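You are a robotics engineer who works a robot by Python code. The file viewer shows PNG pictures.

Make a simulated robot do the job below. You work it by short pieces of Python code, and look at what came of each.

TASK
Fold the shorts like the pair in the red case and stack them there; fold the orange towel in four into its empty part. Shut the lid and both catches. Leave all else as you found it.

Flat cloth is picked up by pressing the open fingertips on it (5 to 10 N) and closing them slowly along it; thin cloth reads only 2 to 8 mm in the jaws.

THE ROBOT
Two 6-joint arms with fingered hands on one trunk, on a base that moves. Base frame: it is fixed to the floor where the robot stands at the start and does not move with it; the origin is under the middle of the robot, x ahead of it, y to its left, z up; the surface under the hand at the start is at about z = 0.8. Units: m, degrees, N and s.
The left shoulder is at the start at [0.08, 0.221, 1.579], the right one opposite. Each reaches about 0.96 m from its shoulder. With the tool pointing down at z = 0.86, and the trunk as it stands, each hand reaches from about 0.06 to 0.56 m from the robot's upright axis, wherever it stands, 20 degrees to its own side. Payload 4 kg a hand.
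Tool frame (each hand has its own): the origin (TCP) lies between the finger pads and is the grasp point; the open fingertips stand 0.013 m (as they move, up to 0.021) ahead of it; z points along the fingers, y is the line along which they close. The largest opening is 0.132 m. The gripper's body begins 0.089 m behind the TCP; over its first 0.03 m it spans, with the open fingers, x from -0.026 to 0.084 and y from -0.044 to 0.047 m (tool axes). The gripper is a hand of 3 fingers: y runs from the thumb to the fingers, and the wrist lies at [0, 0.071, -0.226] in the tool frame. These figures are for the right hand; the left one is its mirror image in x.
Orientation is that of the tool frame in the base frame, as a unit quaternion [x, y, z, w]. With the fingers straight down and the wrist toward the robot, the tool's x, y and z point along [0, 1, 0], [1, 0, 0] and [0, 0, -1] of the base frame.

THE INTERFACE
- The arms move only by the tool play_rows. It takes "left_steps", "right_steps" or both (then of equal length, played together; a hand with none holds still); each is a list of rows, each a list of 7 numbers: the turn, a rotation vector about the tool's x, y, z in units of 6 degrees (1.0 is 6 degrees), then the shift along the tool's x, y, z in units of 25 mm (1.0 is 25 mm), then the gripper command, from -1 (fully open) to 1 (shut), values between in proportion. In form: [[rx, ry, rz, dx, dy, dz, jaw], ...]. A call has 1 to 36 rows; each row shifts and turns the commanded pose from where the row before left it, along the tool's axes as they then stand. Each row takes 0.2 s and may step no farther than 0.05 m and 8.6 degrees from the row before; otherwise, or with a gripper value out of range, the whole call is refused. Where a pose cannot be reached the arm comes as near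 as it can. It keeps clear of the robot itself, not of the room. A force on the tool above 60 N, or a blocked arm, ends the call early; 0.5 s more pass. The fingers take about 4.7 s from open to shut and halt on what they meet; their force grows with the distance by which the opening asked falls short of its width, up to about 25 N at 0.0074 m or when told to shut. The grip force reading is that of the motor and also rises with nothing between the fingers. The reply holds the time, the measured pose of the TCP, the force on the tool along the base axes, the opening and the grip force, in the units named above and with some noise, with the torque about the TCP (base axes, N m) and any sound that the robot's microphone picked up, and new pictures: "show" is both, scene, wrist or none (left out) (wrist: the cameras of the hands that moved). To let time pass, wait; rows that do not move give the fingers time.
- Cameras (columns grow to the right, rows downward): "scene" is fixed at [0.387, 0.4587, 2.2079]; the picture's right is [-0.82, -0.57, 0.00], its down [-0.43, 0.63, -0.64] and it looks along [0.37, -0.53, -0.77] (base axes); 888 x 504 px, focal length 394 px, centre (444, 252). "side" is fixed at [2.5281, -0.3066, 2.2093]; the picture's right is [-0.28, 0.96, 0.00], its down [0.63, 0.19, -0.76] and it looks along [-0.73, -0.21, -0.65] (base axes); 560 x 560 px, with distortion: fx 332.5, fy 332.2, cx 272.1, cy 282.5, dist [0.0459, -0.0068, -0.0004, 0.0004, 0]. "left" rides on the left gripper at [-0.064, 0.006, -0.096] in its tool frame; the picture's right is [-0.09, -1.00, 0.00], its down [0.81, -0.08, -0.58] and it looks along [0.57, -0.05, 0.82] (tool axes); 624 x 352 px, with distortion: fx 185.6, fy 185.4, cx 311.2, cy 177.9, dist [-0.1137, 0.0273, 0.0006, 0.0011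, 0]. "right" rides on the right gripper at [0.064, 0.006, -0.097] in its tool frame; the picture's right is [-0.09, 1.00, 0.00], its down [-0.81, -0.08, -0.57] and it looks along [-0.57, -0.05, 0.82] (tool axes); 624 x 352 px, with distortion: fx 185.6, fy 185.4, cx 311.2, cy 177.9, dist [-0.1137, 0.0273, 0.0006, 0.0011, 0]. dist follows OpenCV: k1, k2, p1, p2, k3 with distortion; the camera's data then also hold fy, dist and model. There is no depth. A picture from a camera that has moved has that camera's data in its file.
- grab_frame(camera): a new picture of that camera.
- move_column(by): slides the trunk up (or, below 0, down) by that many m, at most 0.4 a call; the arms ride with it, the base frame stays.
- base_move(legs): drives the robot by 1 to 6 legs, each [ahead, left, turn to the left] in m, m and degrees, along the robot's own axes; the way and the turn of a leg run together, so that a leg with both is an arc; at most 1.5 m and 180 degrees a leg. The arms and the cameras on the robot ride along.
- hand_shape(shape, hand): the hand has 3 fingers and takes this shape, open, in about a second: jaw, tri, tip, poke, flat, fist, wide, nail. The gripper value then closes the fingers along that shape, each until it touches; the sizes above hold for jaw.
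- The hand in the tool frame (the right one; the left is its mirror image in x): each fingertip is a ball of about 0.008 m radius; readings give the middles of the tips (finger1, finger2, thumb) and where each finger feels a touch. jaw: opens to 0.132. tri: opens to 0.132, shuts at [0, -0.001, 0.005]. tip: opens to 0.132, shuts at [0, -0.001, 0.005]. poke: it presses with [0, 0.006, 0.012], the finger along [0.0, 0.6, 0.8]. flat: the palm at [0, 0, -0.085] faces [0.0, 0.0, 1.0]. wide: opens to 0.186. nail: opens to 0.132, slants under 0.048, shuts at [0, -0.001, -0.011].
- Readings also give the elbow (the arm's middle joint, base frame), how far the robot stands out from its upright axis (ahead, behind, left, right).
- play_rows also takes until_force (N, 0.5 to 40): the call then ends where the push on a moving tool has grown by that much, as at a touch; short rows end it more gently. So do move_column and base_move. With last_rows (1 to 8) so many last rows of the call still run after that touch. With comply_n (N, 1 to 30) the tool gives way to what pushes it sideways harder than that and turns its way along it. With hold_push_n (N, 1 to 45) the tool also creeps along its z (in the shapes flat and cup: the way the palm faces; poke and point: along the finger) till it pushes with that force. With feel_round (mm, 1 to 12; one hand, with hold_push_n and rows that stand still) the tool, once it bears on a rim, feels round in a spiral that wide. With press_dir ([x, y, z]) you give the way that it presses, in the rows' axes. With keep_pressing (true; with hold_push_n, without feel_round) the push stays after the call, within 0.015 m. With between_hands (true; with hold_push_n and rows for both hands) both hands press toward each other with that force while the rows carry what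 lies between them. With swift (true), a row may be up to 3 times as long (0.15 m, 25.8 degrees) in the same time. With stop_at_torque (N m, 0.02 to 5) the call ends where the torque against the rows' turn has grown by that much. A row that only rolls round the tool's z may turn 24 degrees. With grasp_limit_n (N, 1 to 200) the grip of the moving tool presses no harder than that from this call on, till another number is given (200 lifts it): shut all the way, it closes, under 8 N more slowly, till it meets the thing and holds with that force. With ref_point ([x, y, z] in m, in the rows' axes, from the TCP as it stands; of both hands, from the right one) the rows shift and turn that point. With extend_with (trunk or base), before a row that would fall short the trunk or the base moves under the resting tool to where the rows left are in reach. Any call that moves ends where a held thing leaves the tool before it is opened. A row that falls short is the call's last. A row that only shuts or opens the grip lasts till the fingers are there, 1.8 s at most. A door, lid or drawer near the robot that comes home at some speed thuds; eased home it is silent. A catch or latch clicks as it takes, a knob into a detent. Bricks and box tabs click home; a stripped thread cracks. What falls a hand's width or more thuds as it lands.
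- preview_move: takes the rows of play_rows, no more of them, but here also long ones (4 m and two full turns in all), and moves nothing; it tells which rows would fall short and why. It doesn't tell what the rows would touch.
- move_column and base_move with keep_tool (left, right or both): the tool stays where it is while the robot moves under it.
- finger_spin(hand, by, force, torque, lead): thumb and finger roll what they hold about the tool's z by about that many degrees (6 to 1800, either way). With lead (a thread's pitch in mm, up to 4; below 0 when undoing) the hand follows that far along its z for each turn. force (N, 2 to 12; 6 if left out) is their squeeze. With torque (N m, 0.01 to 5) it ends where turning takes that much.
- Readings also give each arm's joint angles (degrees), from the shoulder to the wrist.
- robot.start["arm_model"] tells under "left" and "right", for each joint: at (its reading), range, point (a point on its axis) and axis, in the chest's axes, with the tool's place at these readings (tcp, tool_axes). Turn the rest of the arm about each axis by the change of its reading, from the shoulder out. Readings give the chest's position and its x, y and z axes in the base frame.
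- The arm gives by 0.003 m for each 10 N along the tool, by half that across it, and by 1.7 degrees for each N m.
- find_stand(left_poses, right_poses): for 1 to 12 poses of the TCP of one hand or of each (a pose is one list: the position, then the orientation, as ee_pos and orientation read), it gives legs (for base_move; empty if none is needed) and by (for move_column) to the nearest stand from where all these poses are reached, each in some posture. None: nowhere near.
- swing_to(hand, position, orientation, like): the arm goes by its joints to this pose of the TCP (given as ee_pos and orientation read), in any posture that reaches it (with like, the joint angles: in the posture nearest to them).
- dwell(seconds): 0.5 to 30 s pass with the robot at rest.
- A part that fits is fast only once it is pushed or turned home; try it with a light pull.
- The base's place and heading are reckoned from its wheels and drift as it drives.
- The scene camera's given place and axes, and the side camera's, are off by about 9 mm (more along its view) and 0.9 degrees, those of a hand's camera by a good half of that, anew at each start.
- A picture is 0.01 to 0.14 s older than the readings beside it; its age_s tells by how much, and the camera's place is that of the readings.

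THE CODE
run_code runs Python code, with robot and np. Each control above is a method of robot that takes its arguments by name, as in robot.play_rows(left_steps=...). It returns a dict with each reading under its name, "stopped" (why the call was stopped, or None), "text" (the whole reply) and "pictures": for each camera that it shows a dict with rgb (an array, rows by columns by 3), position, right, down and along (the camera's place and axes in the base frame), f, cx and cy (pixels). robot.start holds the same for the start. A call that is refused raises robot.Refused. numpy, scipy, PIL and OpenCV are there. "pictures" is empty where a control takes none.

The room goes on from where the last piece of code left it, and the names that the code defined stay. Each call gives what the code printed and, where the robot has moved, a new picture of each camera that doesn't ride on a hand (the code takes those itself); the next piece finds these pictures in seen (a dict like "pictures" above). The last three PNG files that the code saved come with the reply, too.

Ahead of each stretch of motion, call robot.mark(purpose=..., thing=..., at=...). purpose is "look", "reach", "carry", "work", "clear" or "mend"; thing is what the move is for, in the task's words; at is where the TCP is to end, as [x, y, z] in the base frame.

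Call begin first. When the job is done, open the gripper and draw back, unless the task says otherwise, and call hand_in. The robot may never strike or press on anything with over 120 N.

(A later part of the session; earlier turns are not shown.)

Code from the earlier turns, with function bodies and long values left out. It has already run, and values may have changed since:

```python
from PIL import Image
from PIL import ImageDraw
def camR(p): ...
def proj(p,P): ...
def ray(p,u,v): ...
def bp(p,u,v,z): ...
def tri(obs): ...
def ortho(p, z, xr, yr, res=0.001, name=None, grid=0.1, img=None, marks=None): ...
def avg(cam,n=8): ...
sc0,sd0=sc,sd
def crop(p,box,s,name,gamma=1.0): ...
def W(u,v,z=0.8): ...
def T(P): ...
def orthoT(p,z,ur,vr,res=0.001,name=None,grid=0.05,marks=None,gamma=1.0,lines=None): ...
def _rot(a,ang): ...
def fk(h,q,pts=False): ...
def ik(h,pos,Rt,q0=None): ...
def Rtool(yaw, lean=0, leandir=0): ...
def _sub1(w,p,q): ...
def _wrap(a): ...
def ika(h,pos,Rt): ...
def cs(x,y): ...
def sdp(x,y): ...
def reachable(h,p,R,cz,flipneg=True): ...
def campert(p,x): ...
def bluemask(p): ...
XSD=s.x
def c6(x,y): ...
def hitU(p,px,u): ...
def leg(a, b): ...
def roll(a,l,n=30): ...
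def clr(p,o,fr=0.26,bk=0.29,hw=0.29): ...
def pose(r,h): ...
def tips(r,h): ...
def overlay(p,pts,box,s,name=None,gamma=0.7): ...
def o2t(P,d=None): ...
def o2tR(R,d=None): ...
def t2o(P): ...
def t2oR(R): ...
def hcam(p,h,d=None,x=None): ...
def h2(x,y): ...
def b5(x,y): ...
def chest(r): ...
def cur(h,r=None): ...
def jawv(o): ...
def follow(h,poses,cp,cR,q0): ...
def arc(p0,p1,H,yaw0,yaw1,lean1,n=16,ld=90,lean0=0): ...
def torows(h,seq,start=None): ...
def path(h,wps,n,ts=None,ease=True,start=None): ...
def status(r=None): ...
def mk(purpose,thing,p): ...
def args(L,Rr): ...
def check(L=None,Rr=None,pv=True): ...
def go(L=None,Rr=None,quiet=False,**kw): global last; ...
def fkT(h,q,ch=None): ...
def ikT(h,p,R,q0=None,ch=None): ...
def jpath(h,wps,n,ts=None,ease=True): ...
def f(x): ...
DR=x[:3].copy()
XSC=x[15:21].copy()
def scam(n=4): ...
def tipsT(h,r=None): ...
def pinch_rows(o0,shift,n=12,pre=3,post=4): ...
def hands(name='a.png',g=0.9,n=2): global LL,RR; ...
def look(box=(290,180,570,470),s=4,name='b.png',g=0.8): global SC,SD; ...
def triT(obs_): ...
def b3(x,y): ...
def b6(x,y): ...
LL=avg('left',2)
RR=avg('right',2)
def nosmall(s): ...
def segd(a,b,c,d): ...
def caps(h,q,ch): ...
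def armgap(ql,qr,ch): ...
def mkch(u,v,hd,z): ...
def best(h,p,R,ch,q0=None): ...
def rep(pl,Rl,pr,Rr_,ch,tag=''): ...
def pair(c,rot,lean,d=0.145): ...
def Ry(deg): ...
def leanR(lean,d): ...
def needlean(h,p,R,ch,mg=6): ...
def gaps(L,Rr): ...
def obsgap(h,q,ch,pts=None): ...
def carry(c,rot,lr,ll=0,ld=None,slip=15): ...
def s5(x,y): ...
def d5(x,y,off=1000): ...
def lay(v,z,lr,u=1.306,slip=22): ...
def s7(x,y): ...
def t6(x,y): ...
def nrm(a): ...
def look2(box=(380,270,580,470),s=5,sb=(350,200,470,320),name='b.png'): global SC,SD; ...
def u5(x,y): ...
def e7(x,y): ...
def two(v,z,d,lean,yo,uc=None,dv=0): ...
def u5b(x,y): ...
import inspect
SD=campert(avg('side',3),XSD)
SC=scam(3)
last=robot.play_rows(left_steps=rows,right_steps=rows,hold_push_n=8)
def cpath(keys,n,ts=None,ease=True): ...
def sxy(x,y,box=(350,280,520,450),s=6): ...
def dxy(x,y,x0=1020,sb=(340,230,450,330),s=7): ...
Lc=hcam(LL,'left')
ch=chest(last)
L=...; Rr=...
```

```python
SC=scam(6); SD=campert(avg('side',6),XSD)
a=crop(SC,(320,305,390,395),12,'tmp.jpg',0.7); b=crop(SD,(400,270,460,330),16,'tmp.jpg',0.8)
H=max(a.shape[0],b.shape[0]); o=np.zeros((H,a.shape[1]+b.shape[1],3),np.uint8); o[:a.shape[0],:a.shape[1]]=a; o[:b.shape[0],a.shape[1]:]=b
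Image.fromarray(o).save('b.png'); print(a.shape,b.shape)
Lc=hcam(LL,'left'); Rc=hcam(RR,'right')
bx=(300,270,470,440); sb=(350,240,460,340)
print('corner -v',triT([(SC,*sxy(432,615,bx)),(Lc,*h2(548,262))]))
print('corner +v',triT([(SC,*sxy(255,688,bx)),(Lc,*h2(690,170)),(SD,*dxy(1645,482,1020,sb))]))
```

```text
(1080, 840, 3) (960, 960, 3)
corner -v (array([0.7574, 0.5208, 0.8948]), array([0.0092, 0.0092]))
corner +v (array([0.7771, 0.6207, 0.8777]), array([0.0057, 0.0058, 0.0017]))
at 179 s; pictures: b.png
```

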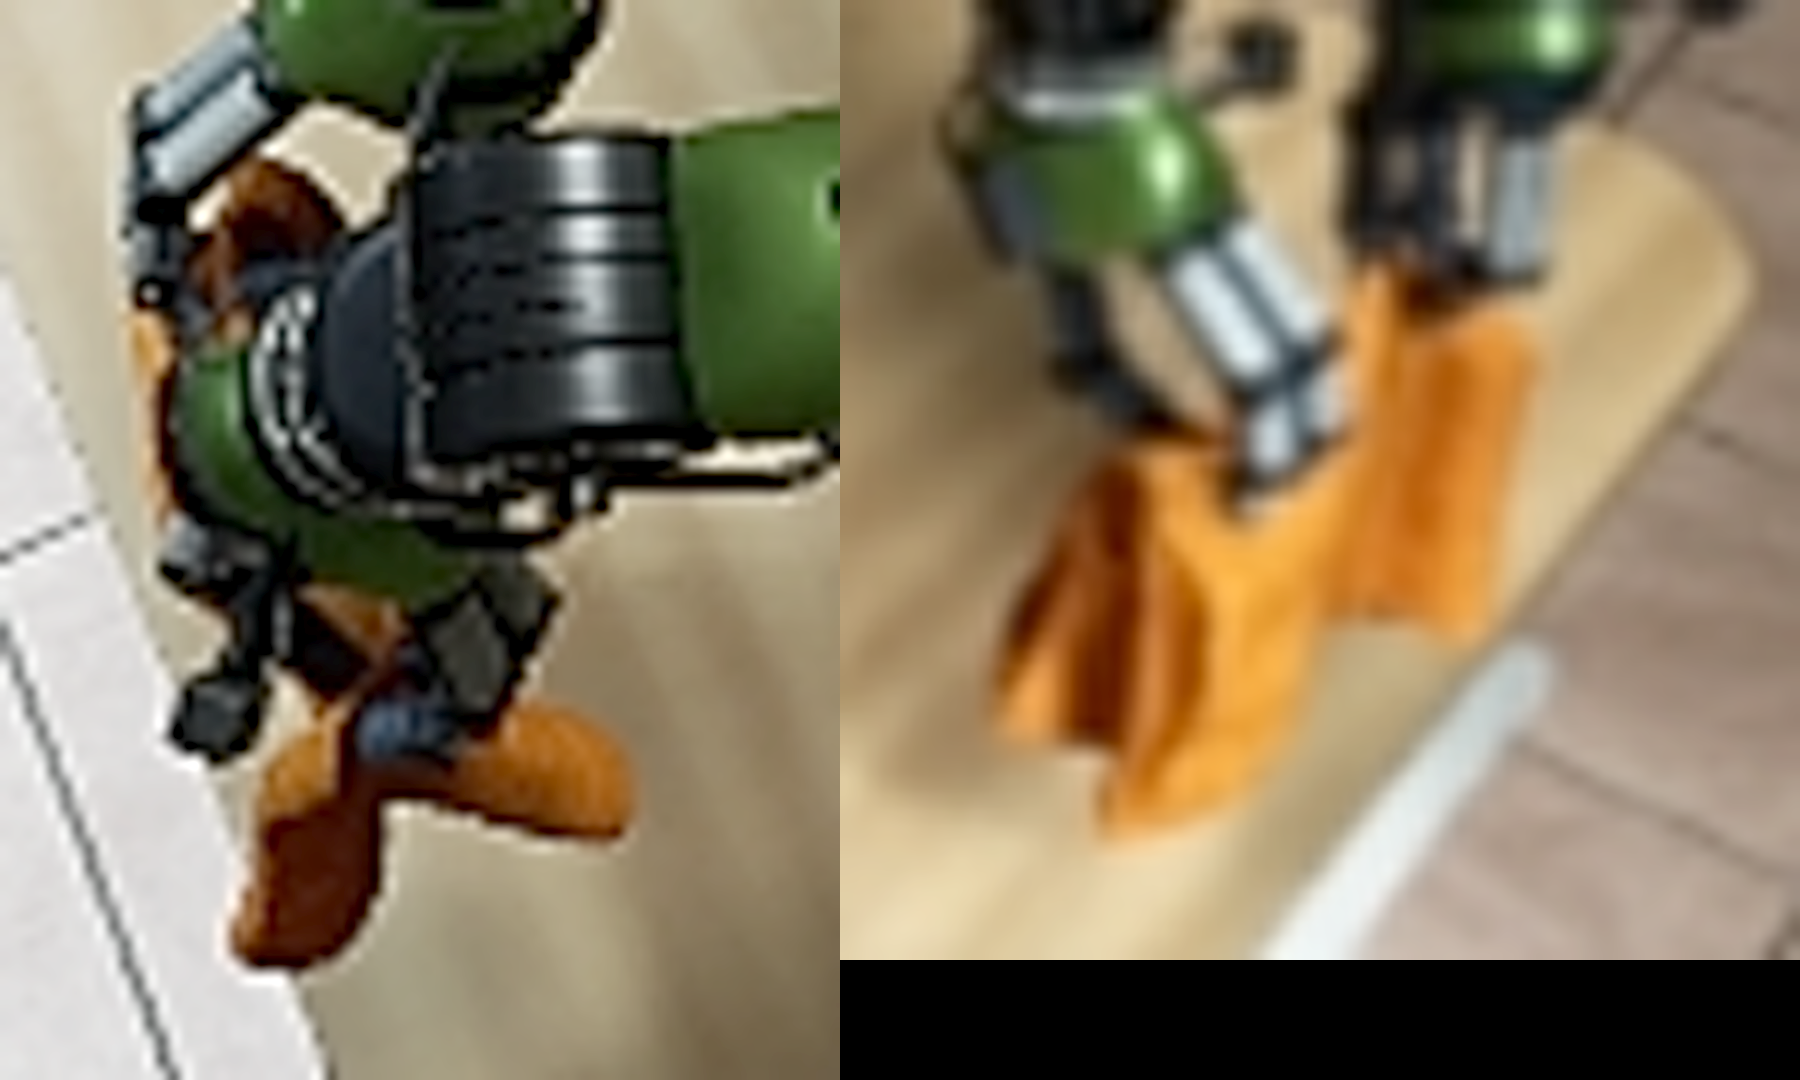

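```python
D=0.131
def lay2(u,v,z,lr,ll=0,yaw=0,dz=0,slip=22):
    "centre, right lean, left lean, yaw of the hand line (CCW, right hand farther out), dz = right minus left height"
    l,r=carry((u,v,z),90+yaw,lr,ll,88,slip)
    Rl=leanR(ll,90)@Rtool(155+90-slip+yaw*0.5)
    return (l[0]-[0,0,dz/2],Rl,0),(r[0]+[0,0,dz/2],r[1],0)
for u0,v0,z in [(1.17,-0.118,1.584),(1.19,-0.118,1.584),(1.17,-0.118,1.56)]:
    ch=mkch(u0,v0,91.1,z); print(u0,v0,z)
    for k in [(1.277,0.582,0.945,42,14,12),(1.32,0.54,0.945,42,10,12),(1.318,0.50,0.93,36,5,0),(1.315,0.44,0.89,22,0,0),(1.315,0.39,0.855,14,0,0),(1.315,0.36,0.835,10,0,0),(1.315,0.36,0.92,22,0,0)]:
        l,r=lay2(*k); rep(l[0],l[1],r[0],r[1],ch,str(k))
        q,m=best('right',r[0],r[1],ch)
        if q is not None: print('    lid gap',round(obsgap('right',q,ch),3))
```

```text
1.17 -0.118 1.584
(1.277, 0.582, 0.945, 42, 14, 12) 29 40 0.011 [-24.  34.   0.  38.  20. -22. 143.] [ -4.  28.   0.  49.   2. -75.  10.]
    lid gap 0.09
(1.32, 0.54, 0.945, 42, 10, 12) 14 35 0.014 [-30.  31.   0.  43.  10. -27. 158.] [  1.  19.   0.  64.   2. -80.   5.]
    lid gap 0.047
(1.318, 0.5, 0.93, 36, 5, 0) 25 29 0.021 [-29.  30.   0.  44.  20. -33. 147.] [  2.  13.   0.  70.  10. -86.  12.]
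    lid gap 0.032
(1.315, 0.44, 0.89, 22, 0, 0) 22 20 0.016 [-31.  25.   0.  46.  20. -34. 150.] [  2.  14.   0.  65.  10. -95.  14.]
    lid gap 0.029
(1.315, 0.39, 0.855, 14, 0, 0) 19 18 0.011 [-34.  19.   0.  49.  18. -30. 153.] [  2.  13.   0.  60.  11. -97.  14.]
    lid gap 0.025
(1.315, 0.36, 0.835, 10, 0, 0) 17 17 0.009 [-36.  16.   0.  50.  17. -28. 155.] [  3.  12.   0.  57.  11. -98.  14.]
    lid gap 0.021
(1.315, 0.36, 0.92, 22, 0, 0) 9 11 0.016 [-36.  10.   0.  74.  11. -45. 163.] [   3.   -1.    0.   88.   11. -104.   16.]
    lid gap 0.033
1.19 -0.118 1.584
(1.277, 0.582, 0.945, 42, 14, 12) 31 40 0.011 [-22.  32.   0.  42.  22. -24. 141.] [ -6.  28.   0.  48.   2. -75.  12.]
    lid gap 0.085
(1.32, 0.54, 0.945, 42, 10, 12) 17 35 0.014 [-28.  29.   0.  47.  12. -29. 155.] [ -2.  19.   0.  63.   2. -80.   8.]
    lid gap 0.047
(1.318, 0.5, 0.93, 36, 5, 0) 27 29 0.021 [-27.  28.   0.  47.  21. -35. 145.] [ -0.  13.   0.  70.  10. -86.  15.]
    lid gap 0.033
(1.315, 0.44, 0.89, 22, 0, 0) 24 20 0.016 [-29.  23.   0.  50.  21. -36. 148.] [ -0.  14.   0.  65.  11. -95.  17.]
    lid gap 0.029
(1.315, 0.39, 0.855, 14, 0, 0) 22 18 0.011 [-32.  17.   0.  53.  20. -32. 150.] [ -0.  13.   0.  60.  12. -97.  17.]
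    lid gap 0.024
(1.315, 0.36, 0.835, 10, 0, 0) 20 18 0.009 [-34.  14.   0.  53.  19. -29. 152.] [ -0.  12.   0.  57.  12. -97.  17.]
    lid gap 0.021
(1.315, 0.36, 0.92, 22, 0, 0) 12 12 0.016 [-34.   8.   0.  76.  13. -46. 160.] [  -1.   -1.    0.   88.   12. -103.   19.]
    lid gap 0.033
1.17 -0.118 1.56
(1.277, 0.582, 0.945, 42, 14, 12) 24 35 0.011 [-24.  31.   0.  47.  16. -28. 148.] [ -4.  26.   0.  56.   2. -80.  10.]
    lid gap 0.087
(1.32, 0.54, 0.945, 42, 10, 12) 12 30 0.014 [-30.  29.   0.  51.   9. -33. 160.] [  1.  18.   0.  69.   2. -85.   5.]
    lid gap 0.047
(1.318, 0.5, 0.93, 36, 5, 0) 22 24 0.021 [-29.  28.   0.  51.  17. -38. 150.] [  2.  12.   0.  76.  10. -91.  13.]
    lid gap 0.032
(1.315, 0.44, 0.89, 22, 0, 0) 19 15 0.016 [-31.  23.   0.  54.  18. -40. 153.] [   2.   13.    0.   71.   11. -100.   15.]
    lid gap 0.029
(1.315, 0.39, 0.855, 14, 0, 0) 16 13 0.011 [-34.  17.   0.  57.  16. -36. 156.] [   2.   11.    0.   66.   11. -102.   15.]
    lid gap 0.025
(1.315, 0.36, 0.835, 10, 0, 0) 14 12 0.009 [-36.  13.   0.  58.  15. -33. 158.] [   3.   10.    0.   64.   11. -103.   15.]
    lid gap 0.021
(1.315, 0.36, 0.92, 22, 0, 0) 8 7 0.016 [-36.   9.   0.  79.  10. -49. 164.] [   3.   -1.    0.   92.   11. -108.   16.]
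    lid gap 0.033
at 179 s; pictures: none, as the robot has not moved
```

```python
cp,cR=chest(last); hd=np.degrees(np.arctan2(cR[1,0],cR[0,0]))
legs=[leg((cp[0],cp[1],hd),(1.174,-0.116,hd))]; print(legs)
mk('carry','orange towel',cur('right')[0]+[0.45,0,0])
last=robot.base_move(legs=legs); status(); print(chest(last))
hands('a.png'); look2((270,190,440,360),6,(310,280,420,390))
```

```text
[[-0.006513233342331146, -0.4499558134377098, 0.0]]
t=182.8 stopped=None
left T[1.2073 0.5681 1.0061] y[-0.72 -0.69 -0.06] z[ 0.    0.09 -1.  ] F[ 3.6  1.7 -0.1] open 0.0101 gf 24.9 q[-23.0, 34.1, 0.0, 51.2, 20.4, -45.1, 144.5]
right T[1.3416 0.5654 1.0053] y[0.29 0.71 0.64] z[ 0.02  0.67 -0.74] F[-4.5  0.5 -1.2] open 0.0119 gf 25.8 q[-1.6, 17.6, 0.0, 75.9, 9.9, -89.2, 17.1]

(array([ 1.16932172, -0.11345595,  1.5834    ]), array([[-0.02910048, -0.99951887,  0.00143274],
       [ 0.99951887, -0.02910048,  0.00316184],
       [-0.0031    ,  0.0015    ,  1.        ]]))
at 183 s; pictures: scene, side, a.png, b.png
```

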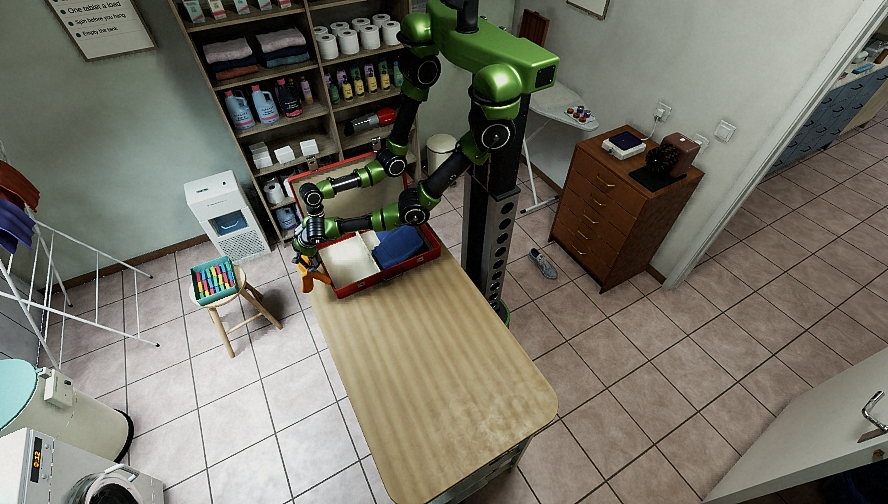

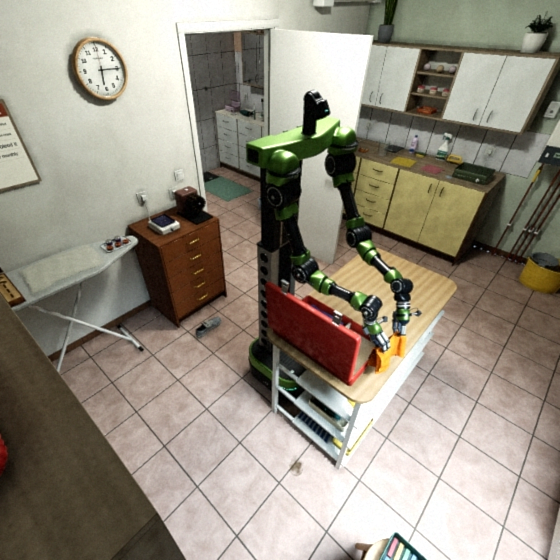

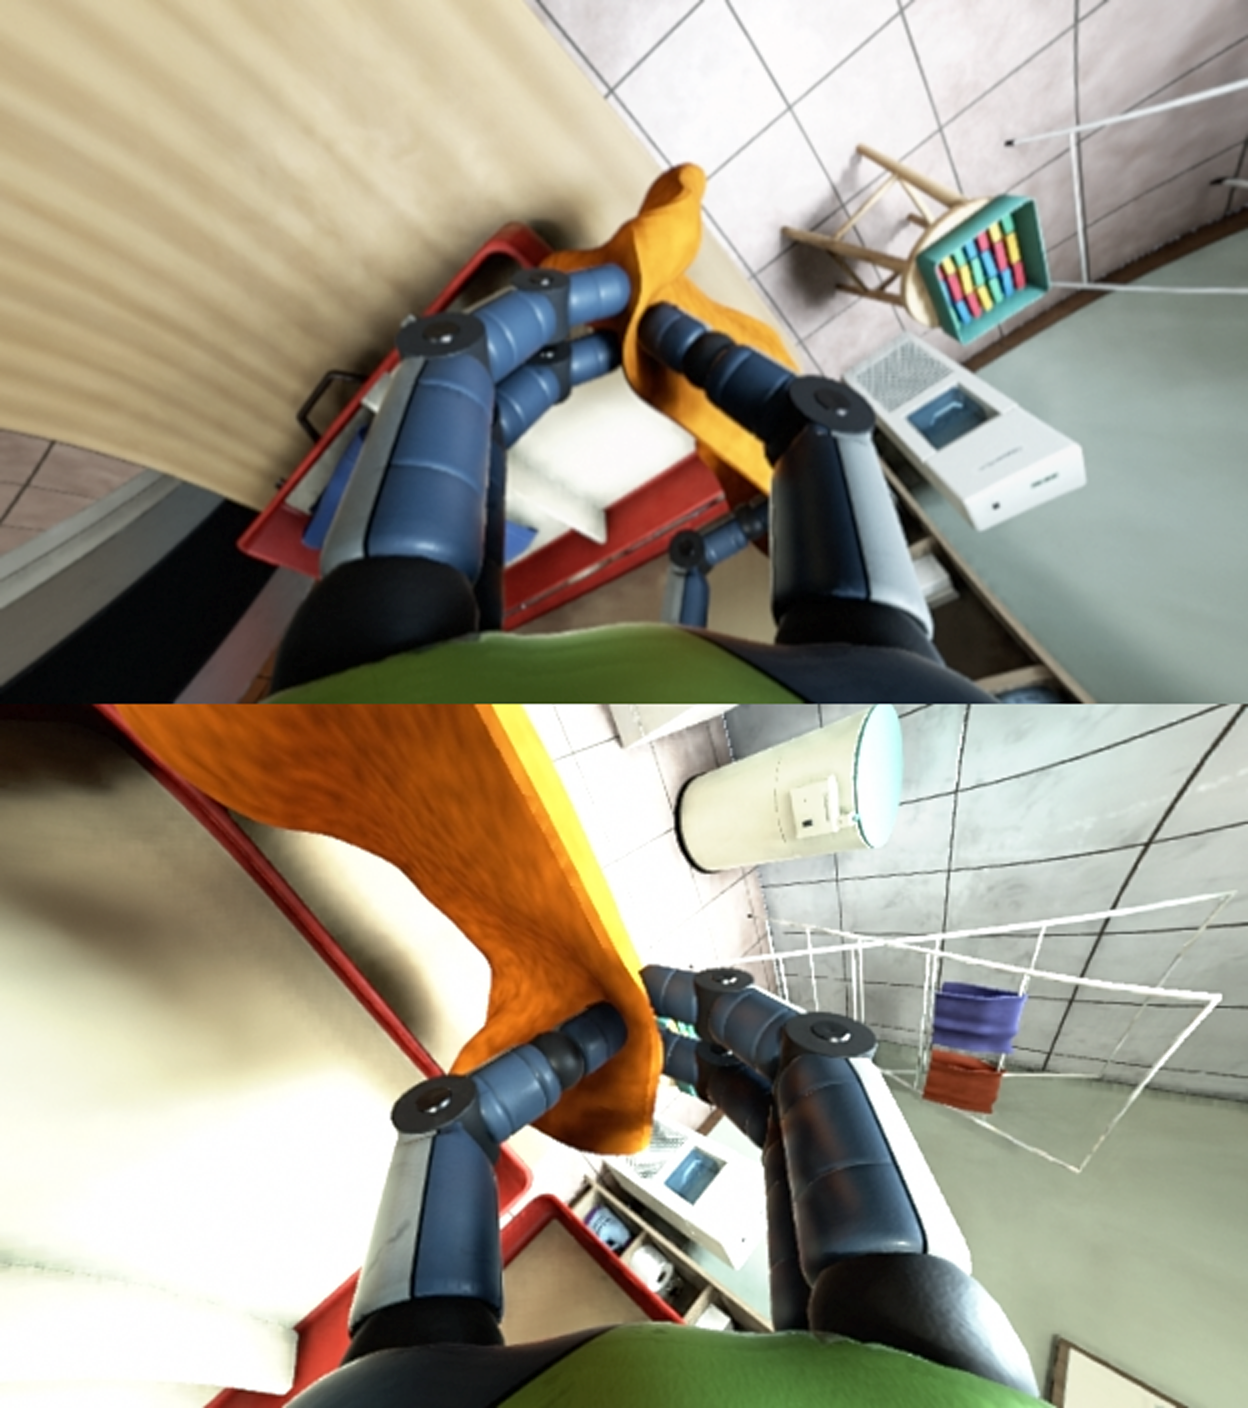

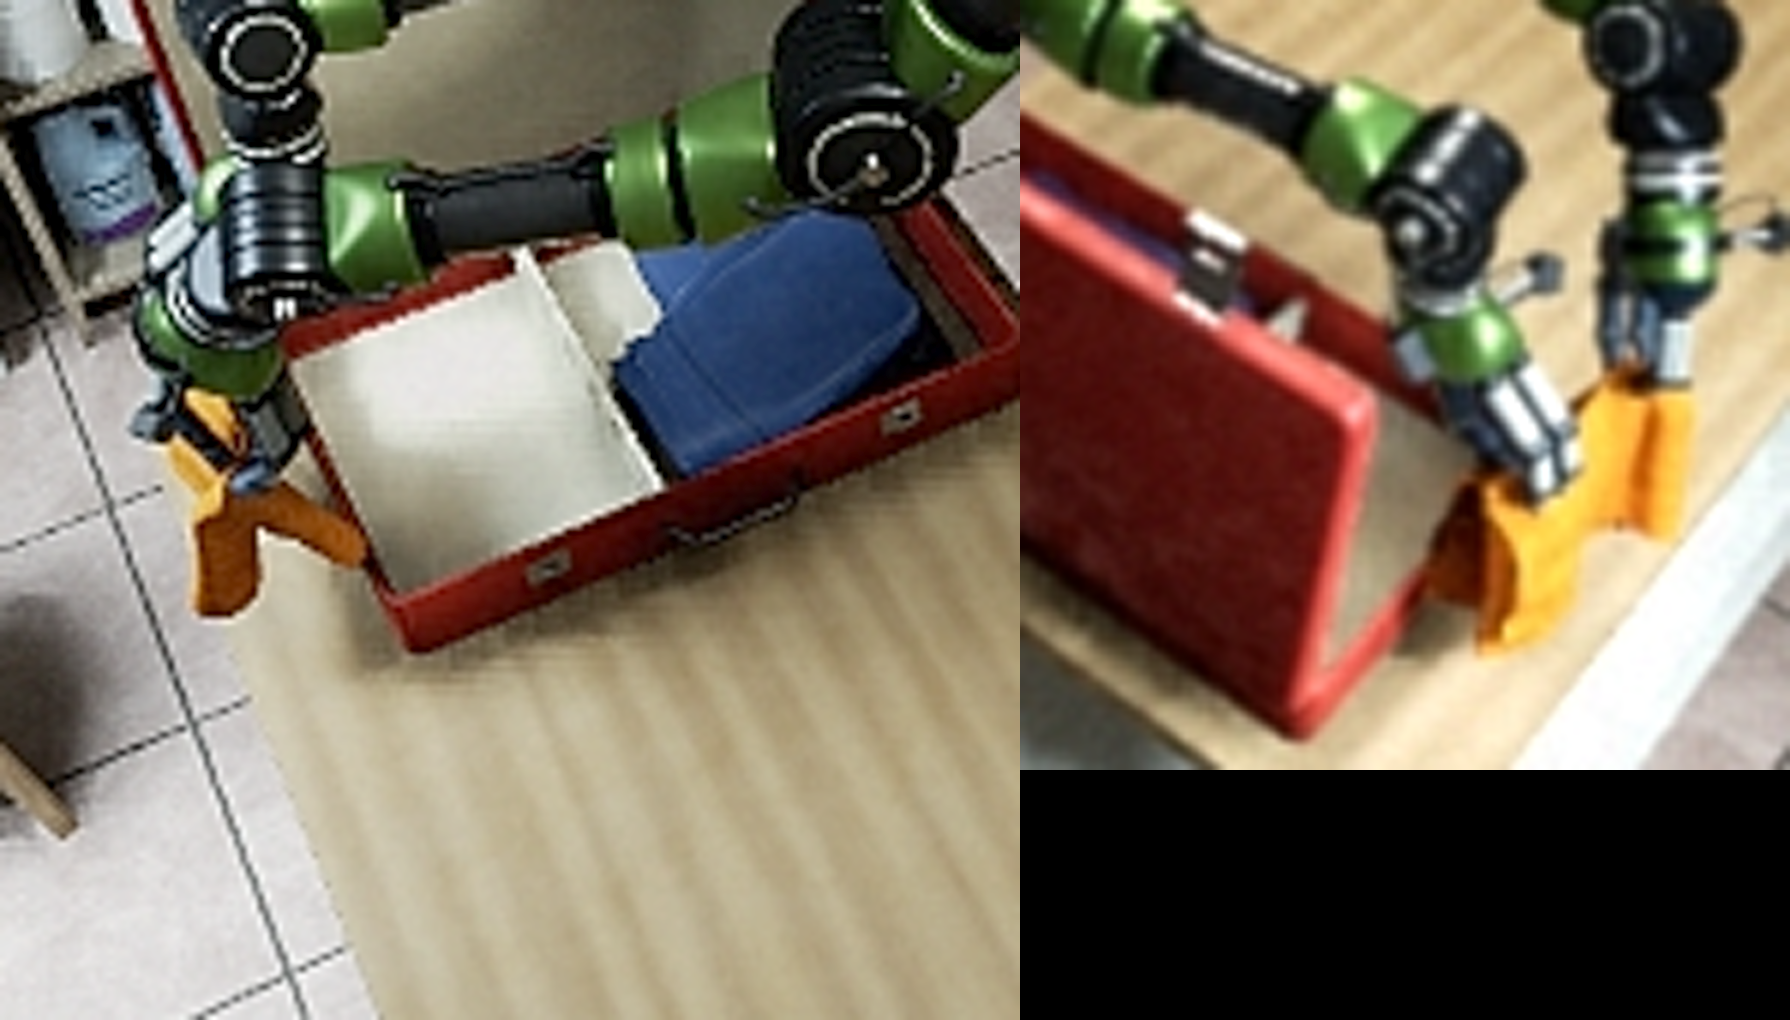

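```python
def overlay(p,segs,s=2,g=0.9):
    im=Image.fromarray((255*(np.asarray(p['rgb'])/255.)**g).astype(np.uint8)).resize((p['rgb'].shape[1]*s,p['rgb'].shape[0]*s),Image.BICUBIC); d=ImageDraw.Draw(im)
    for a,b in segs:
        P=np.array([W(*(np.array(a)*(1-t)+np.array(b)*t)) for t in np.linspace(0,1,30)])
        ok=((P-p['position'])@np.array(p['along']))/np.linalg.norm(P-p['position'],axis=1)>0.42
        uv=(proj(p,P)+0.5)*s
        for i in range(29):
            if ok[i] and ok[i+1]: d.line([tuple(uv[i]),tuple(uv[i+1])],fill=(0,255,0))
    return np.asarray(im)
RIM=[((1.17,0.004,0.864),(1.17,0.505,0.864)),((1.17,0.505,0.864),(1.487,0.505,0.864)),((1.487,0.505,0.864),(1.487,0.004,0.864)),((1.487,0.004,0.864),(1.17,0.004,0.864)),((1.178,0.30,0.85),(1.479,0.30,0.85)),((1.17,0.505,0.8),(1.17,0.505,0.864))]
def hov(name='a.png',segs=None,n=2):
    global LL,RR,Lc,Rc
    LL=avg('left',n);RR=avg('right',n); Lc=hcam(LL,'left'); Rc=hcam(RR,'right')
    Image.fromarray(np.vstack([overlay(Lc,RIM if segs is None else segs),overlay(Rc,RIM if segs is None else segs)])).save(name)
hov()
bx=(270,190,440,360); sb=(310,280,420,390)
print('corner -v',triT([(SC,*sxy(366,553,bx)),(Lc,*h2(546,260))]))
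print('corner +v',triT([(SC,*sxy(205,610,bx)),(Lc,*h2(690,170)),(SD,*dxy(1668,535,1020,sb))]))
```

```text
corner -v (array([1.1929, 0.5197, 0.8975]), array([0.0156, 0.0156]))
corner +v (array([1.2185, 0.6199, 0.8765]), array([0.0087, 0.0131, 0.0066]))
at 183 s; pictures: a.png
```

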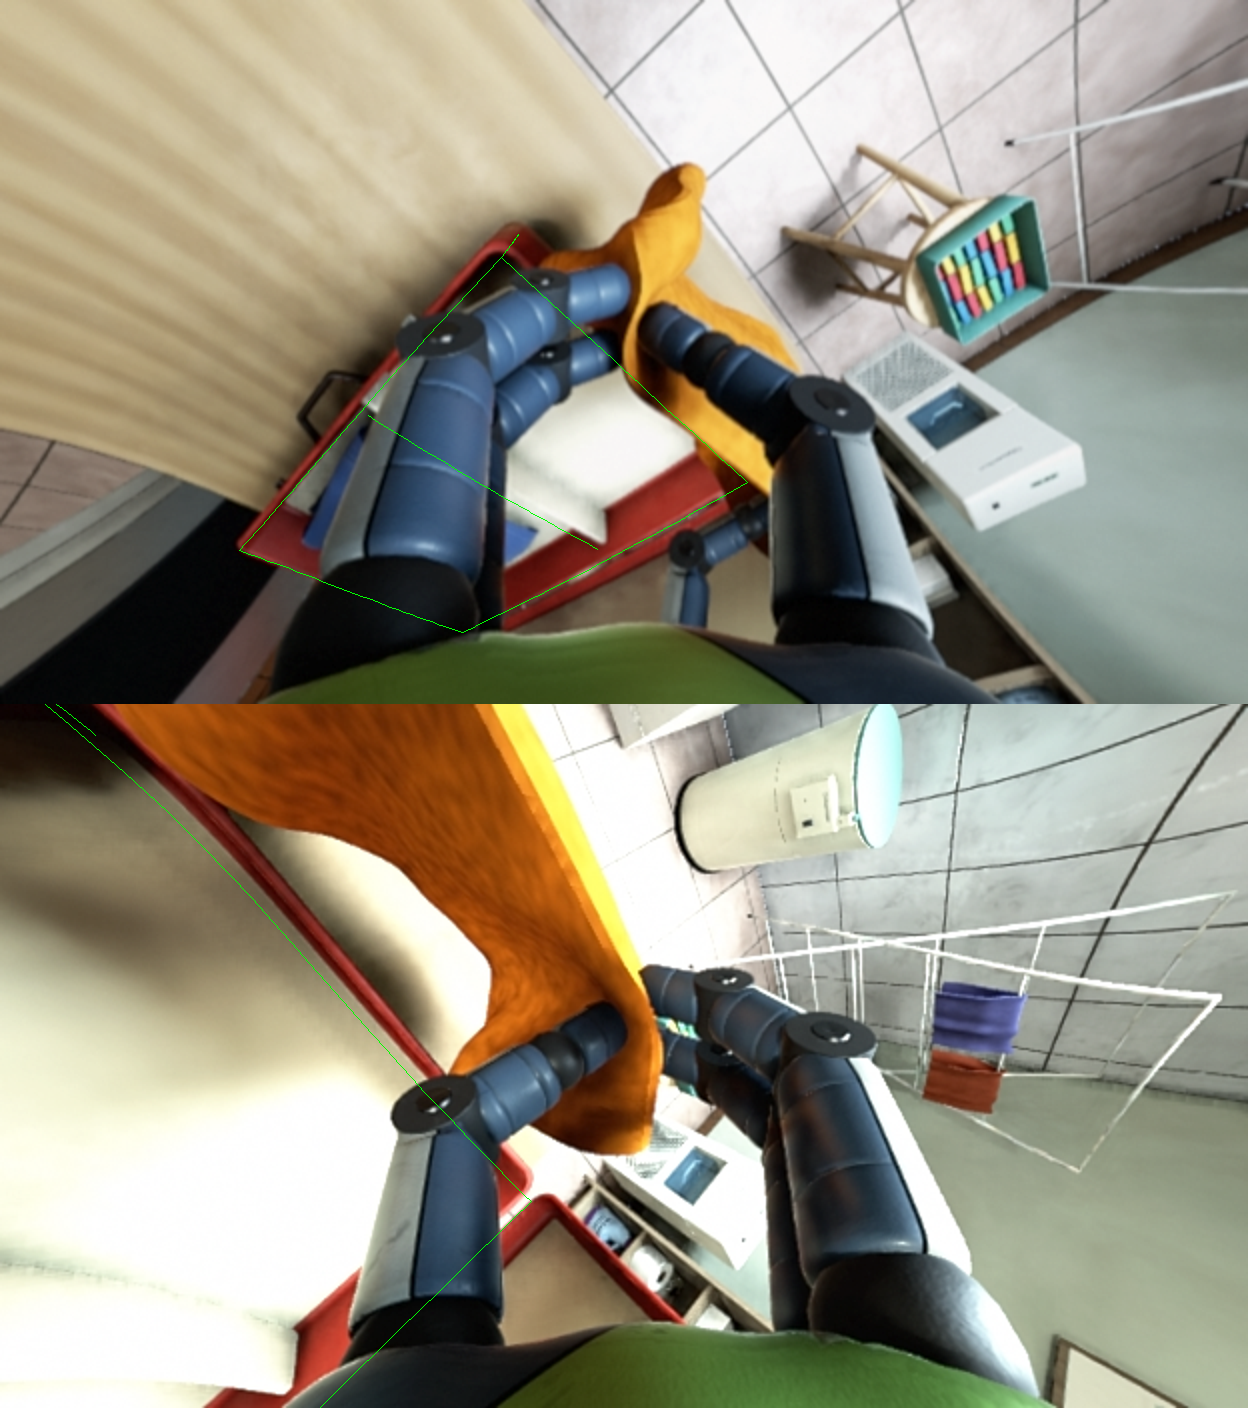

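```python
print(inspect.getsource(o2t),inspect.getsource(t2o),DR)
a=orthoT(Lc,0.864,(1.1,1.55),(-0.03,0.58),0.0007,None,0.05)
b=orthoT(Rc,0.864,(1.1,1.55),(-0.03,0.58),0.0007,None,0.05)
c=orthoT(scam(3),0.864,(1.1,1.55),(-0.03,0.58),0.0007,None,0.05,gamma=0.7)
d=orthoT(campert(sc0,XSC),0.864,(1.1,1.55),(-0.03,0.58),0.0007,None,0.05,gamma=0.7)
Image.fromarray(np.vstack([np.hstack([a,b]),np.hstack([c,d])])).save('b.png')
```

```text
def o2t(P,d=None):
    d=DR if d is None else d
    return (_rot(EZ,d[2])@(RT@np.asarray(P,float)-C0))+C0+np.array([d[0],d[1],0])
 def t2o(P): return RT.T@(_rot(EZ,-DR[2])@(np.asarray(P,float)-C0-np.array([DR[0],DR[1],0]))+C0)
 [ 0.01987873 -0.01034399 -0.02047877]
at 183 s; pictures: b.png
```

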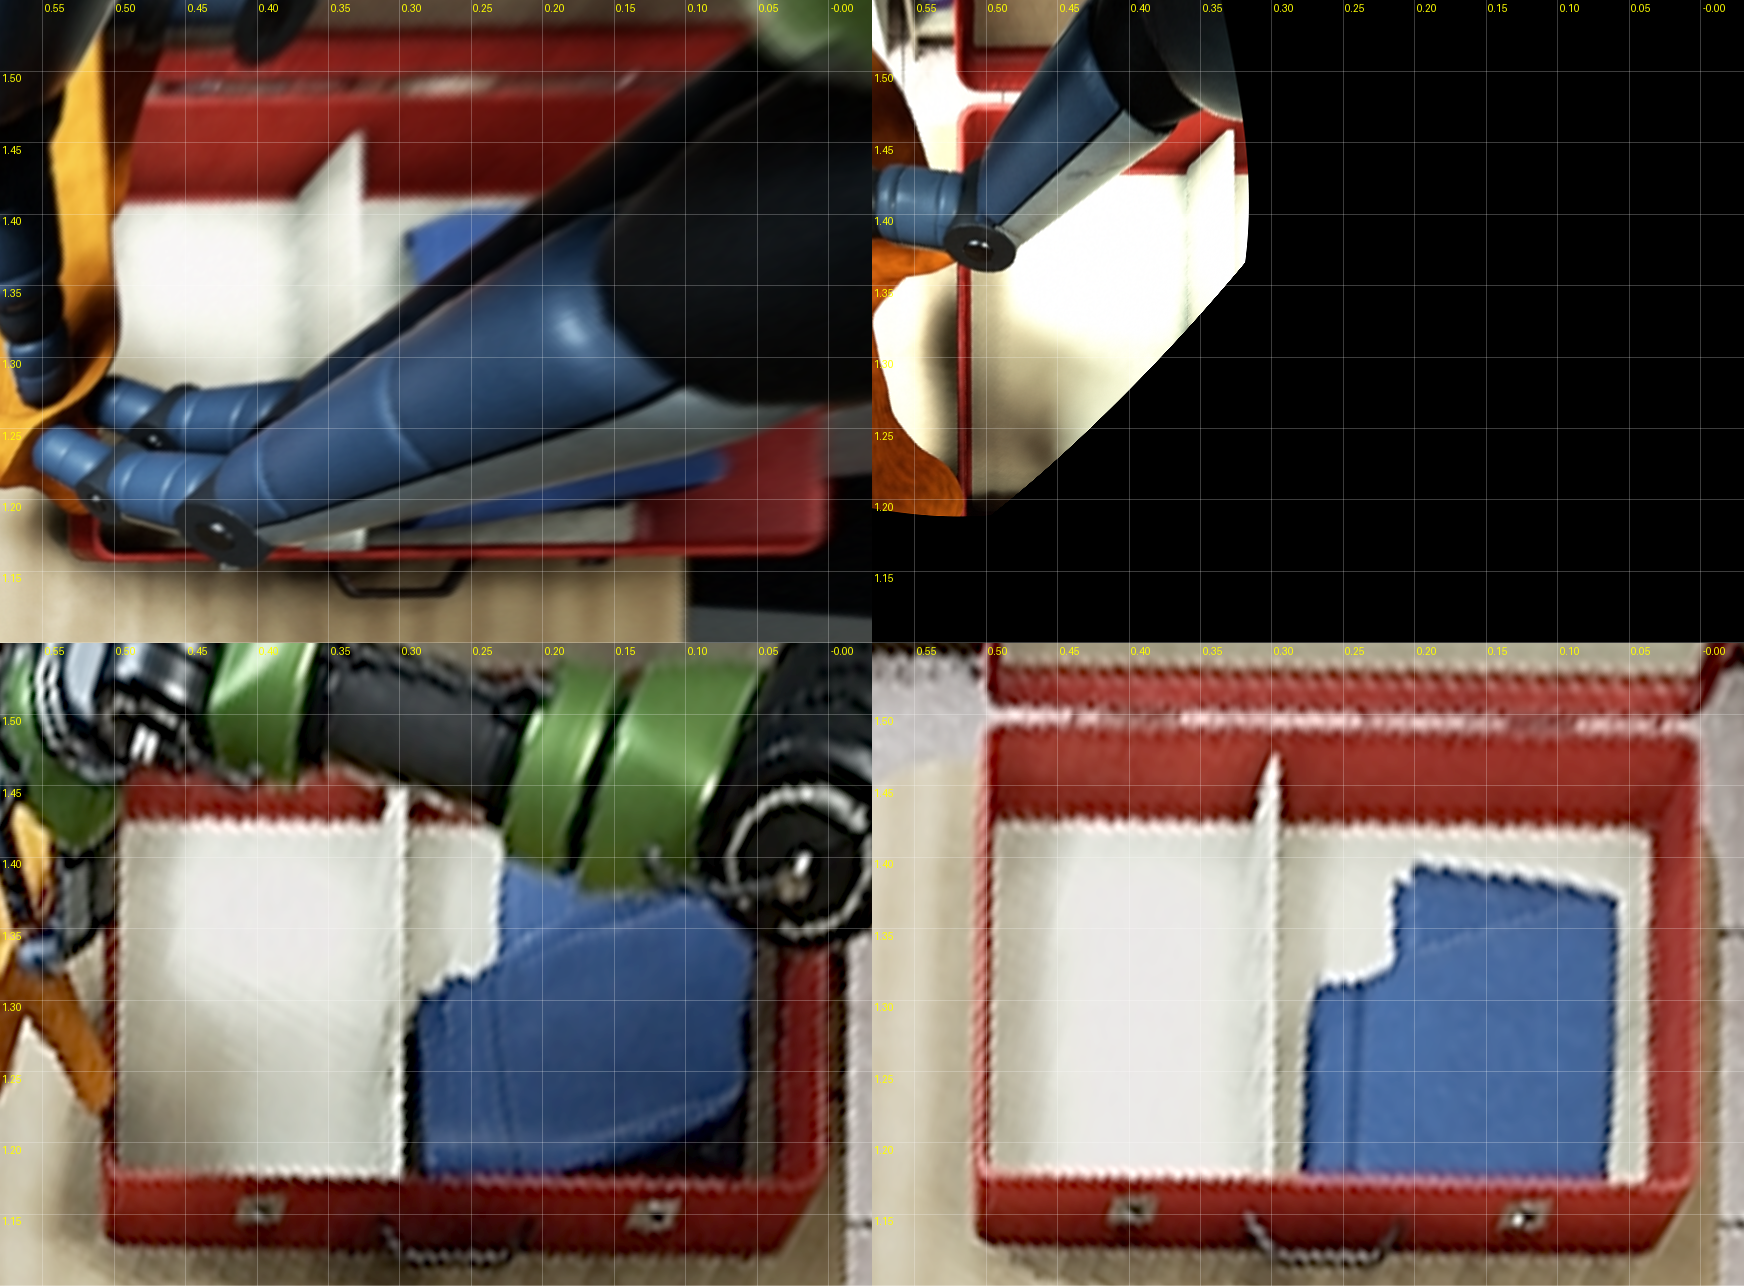

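```python
DR=DR+np.array([0.009,-0.012,0]); status(); hov()
print('corner -v',triT([(SC,*sxy(366,553,bx)),(Lc,*h2(546,260))]))
print('corner +v',triT([(SC,*sxy(205,610,bx)),(Lc,*h2(690,170)),(SD,*dxy(1668,535,1020,sb))]))
def lpath(keys,n,ts=None,ease=True):
    Ls=[lay2(*k)[0] for k in keys]; Rs=[lay2(*k)[1] for k in keys]
    if ts is None:
        c0=(cur('left')[0]+cur('right')[0])/2; cs=[c0]+[np.array(k[:3]) for k in keys]
        d=[np.linalg.norm(cs[i+1]-cs[i])+1e-3 for i in range(len(keys))]; ts=np.cumsum(d)/np.sum(d)
    return path('left',Ls,n,ts,ease),path('right',Rs,n,ts,ease)
def lidgaps(S,h='right',pts=None):
    ch=chest(last); f=follow(h,[(p,R) for p,R,o in S],*ch,last[h+'_joint angles'])
    return [None if q is None else round(float(obsgap(h,q,ch,pts))*1000) for q,m in f]
D=0.131
L,Rr=lpath([(1.278,0.578,0.975,42,10,8),(1.28,0.576,0.945,42,11,9),(1.305,0.552,0.942,42,9,9),(1.328,0.527,0.942,40,6,7)],16)
check(L,Rr); print(gaps(L,Rr)); print(lidgaps(Rr))
```

```text
t=182.8 stopped=None
left T[1.2163 0.5561 1.0061] y[-0.72 -0.69 -0.06] z[ 0.    0.09 -1.  ] F[ 3.6  1.7 -0.1] open 0.0101 gf 24.9 q[-23.0, 34.1, 0.0, 51.2, 20.4, -45.1, 144.5]
right T[1.3506 0.5534 1.0053] y[0.29 0.71 0.64] z[ 0.02  0.67 -0.74] F[-4.5  0.5 -1.2] open 0.0119 gf 25.8 q[-1.6, 17.6, 0.0, 75.9, 9.9, -89.2, 17.1]

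corner -v (array([1.1998, 0.5133, 0.8938]), array([0.0087, 0.0087]))
corner +v (array([1.2225, 0.616 , 0.8763]), array([0.0044, 0.0052, 0.0025]))
left margin [29, 29, 29, 29, 30, 31, 31, 29, 29, 30, 27, 25, 24, 23, 22, 21] maxstep mm 13 deg 1.4 dq 5.0 qend [-29.  36.   0.  37.  17. -29. 151.]
right margin [27, 28, 30, 32, 33, 35, 38, 39, 39, 38, 37, 36, 35, 34, 33, 32] maxstep mm 13 deg 1.9 dq 4.0 qend [  2.  18.   0.  66.   6. -83.   8.]
every row is in reach
[28, 25, 22, 20, 18, 18, 17, 16, 16, 17, 18, 18, 19, 19, 19, 20]
[74, 77, 81, 84, 86, 86, 84, 83, 78, 69, 60, 52, 46, 40, 36, 32]
at 183 s; pictures: scene, side, a.png
```

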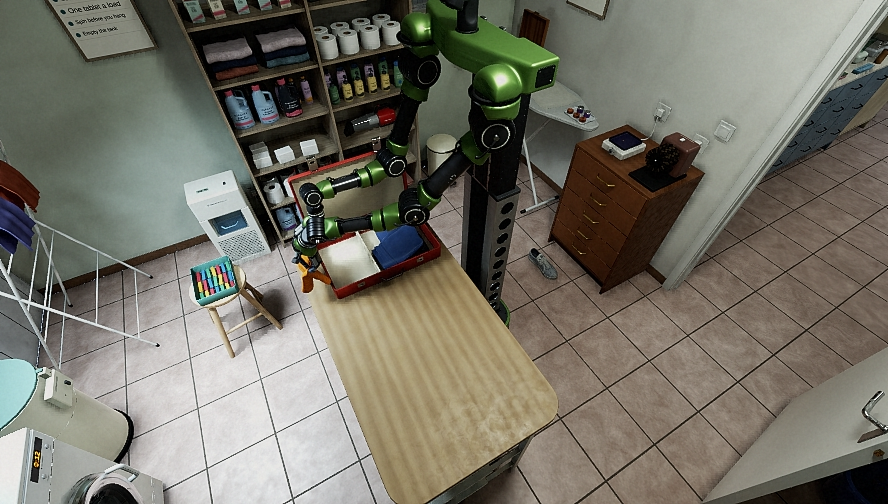

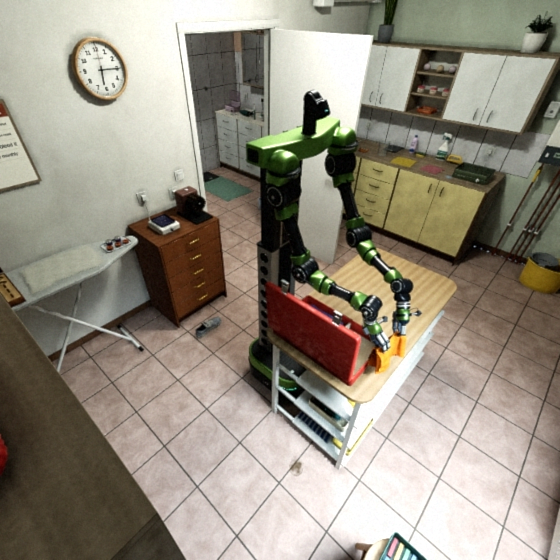

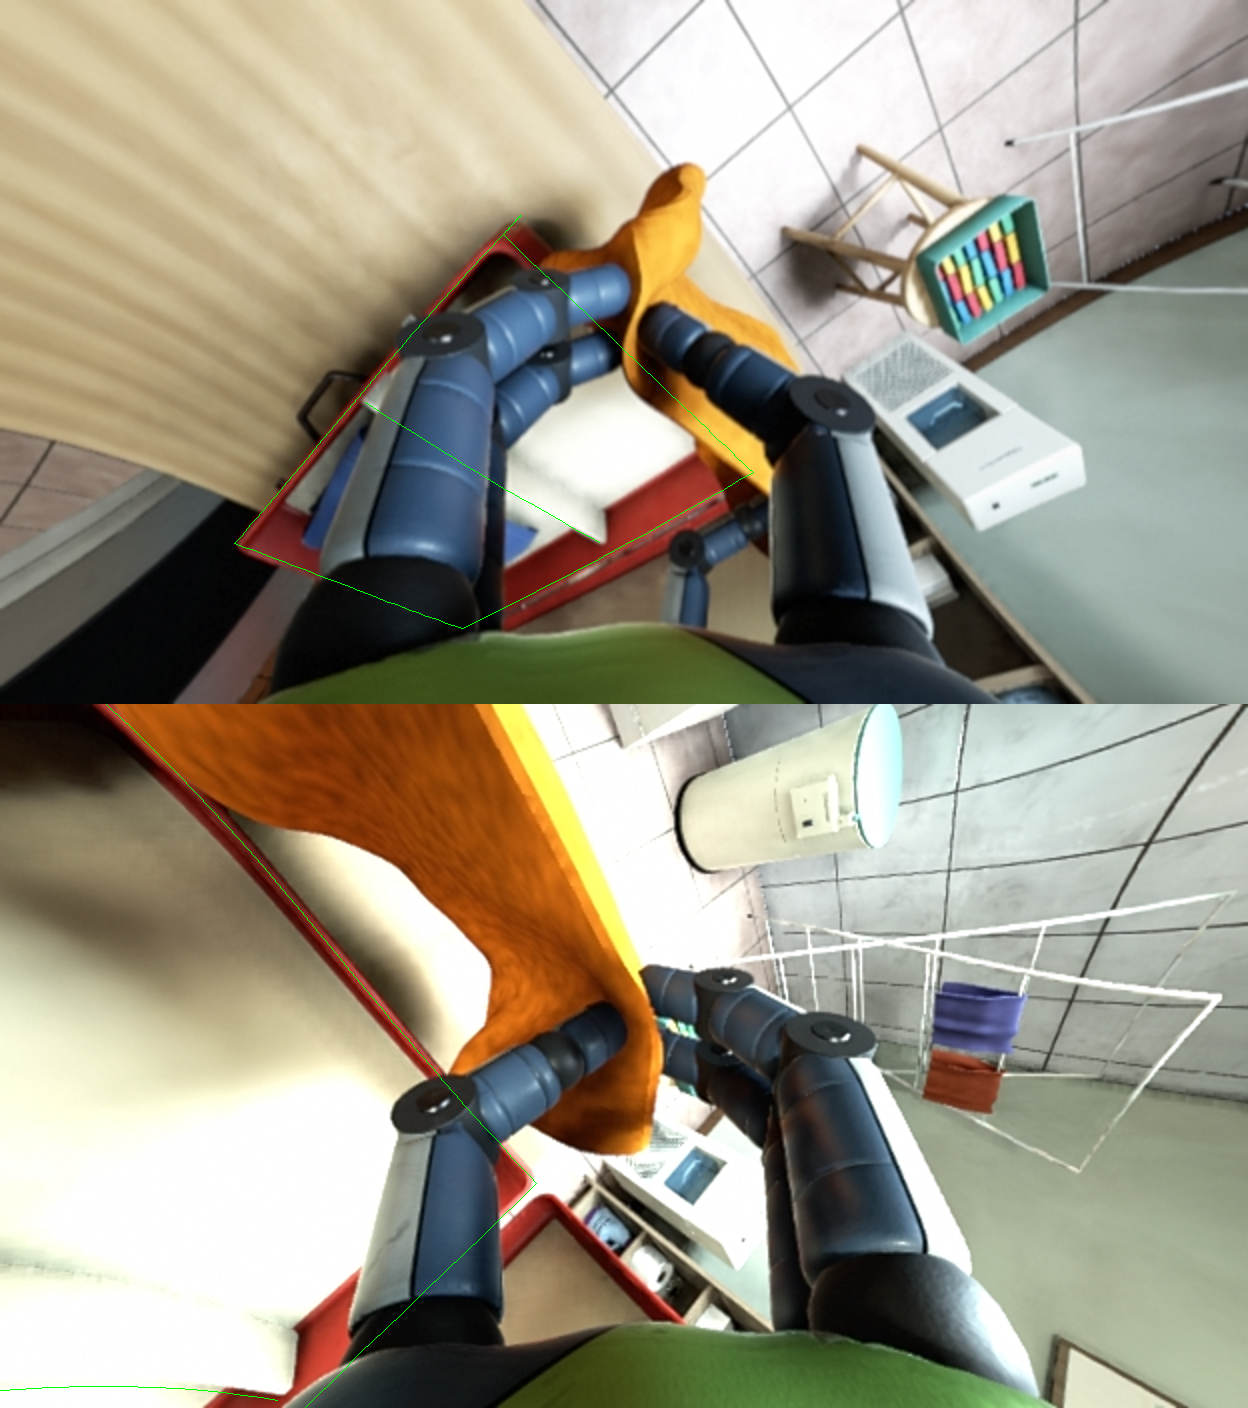

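```python
mk('carry','orange towel',Rr[-1][0])
go(L,Rr); hands('a.png'); look2((280,210,400,330),8,(330,300,430,400))
```

```text
t=187.5 stopped=None
left T[1.2613 0.5195 0.9428] y[-0.69 -0.72 -0.08] z[-0.    0.11 -0.99] F[ 1.1  1.4 -0.3] open 0.0101 gf 25.0 q[-29.2, 34.5, 0.0, 39.2, 16.0, -30.6, 151.7]
right T[1.3913 0.5336 0.942 ] y[0.19 0.75 0.64] z[ 0.02  0.64 -0.76] F[-2.7  0.7 -1.3] open 0.0119 gf 25.1 q[2.2, 16.9, 0.0, 66.9, 6.0, -82.9, 7.8]
left joints allow a turn about the tool's z of: [30.0, -10.0]
right joints allow a turn about the tool's z of: [150.0, -180.0]
at 188 s; pictures: scene, side, a.png, b.png
```

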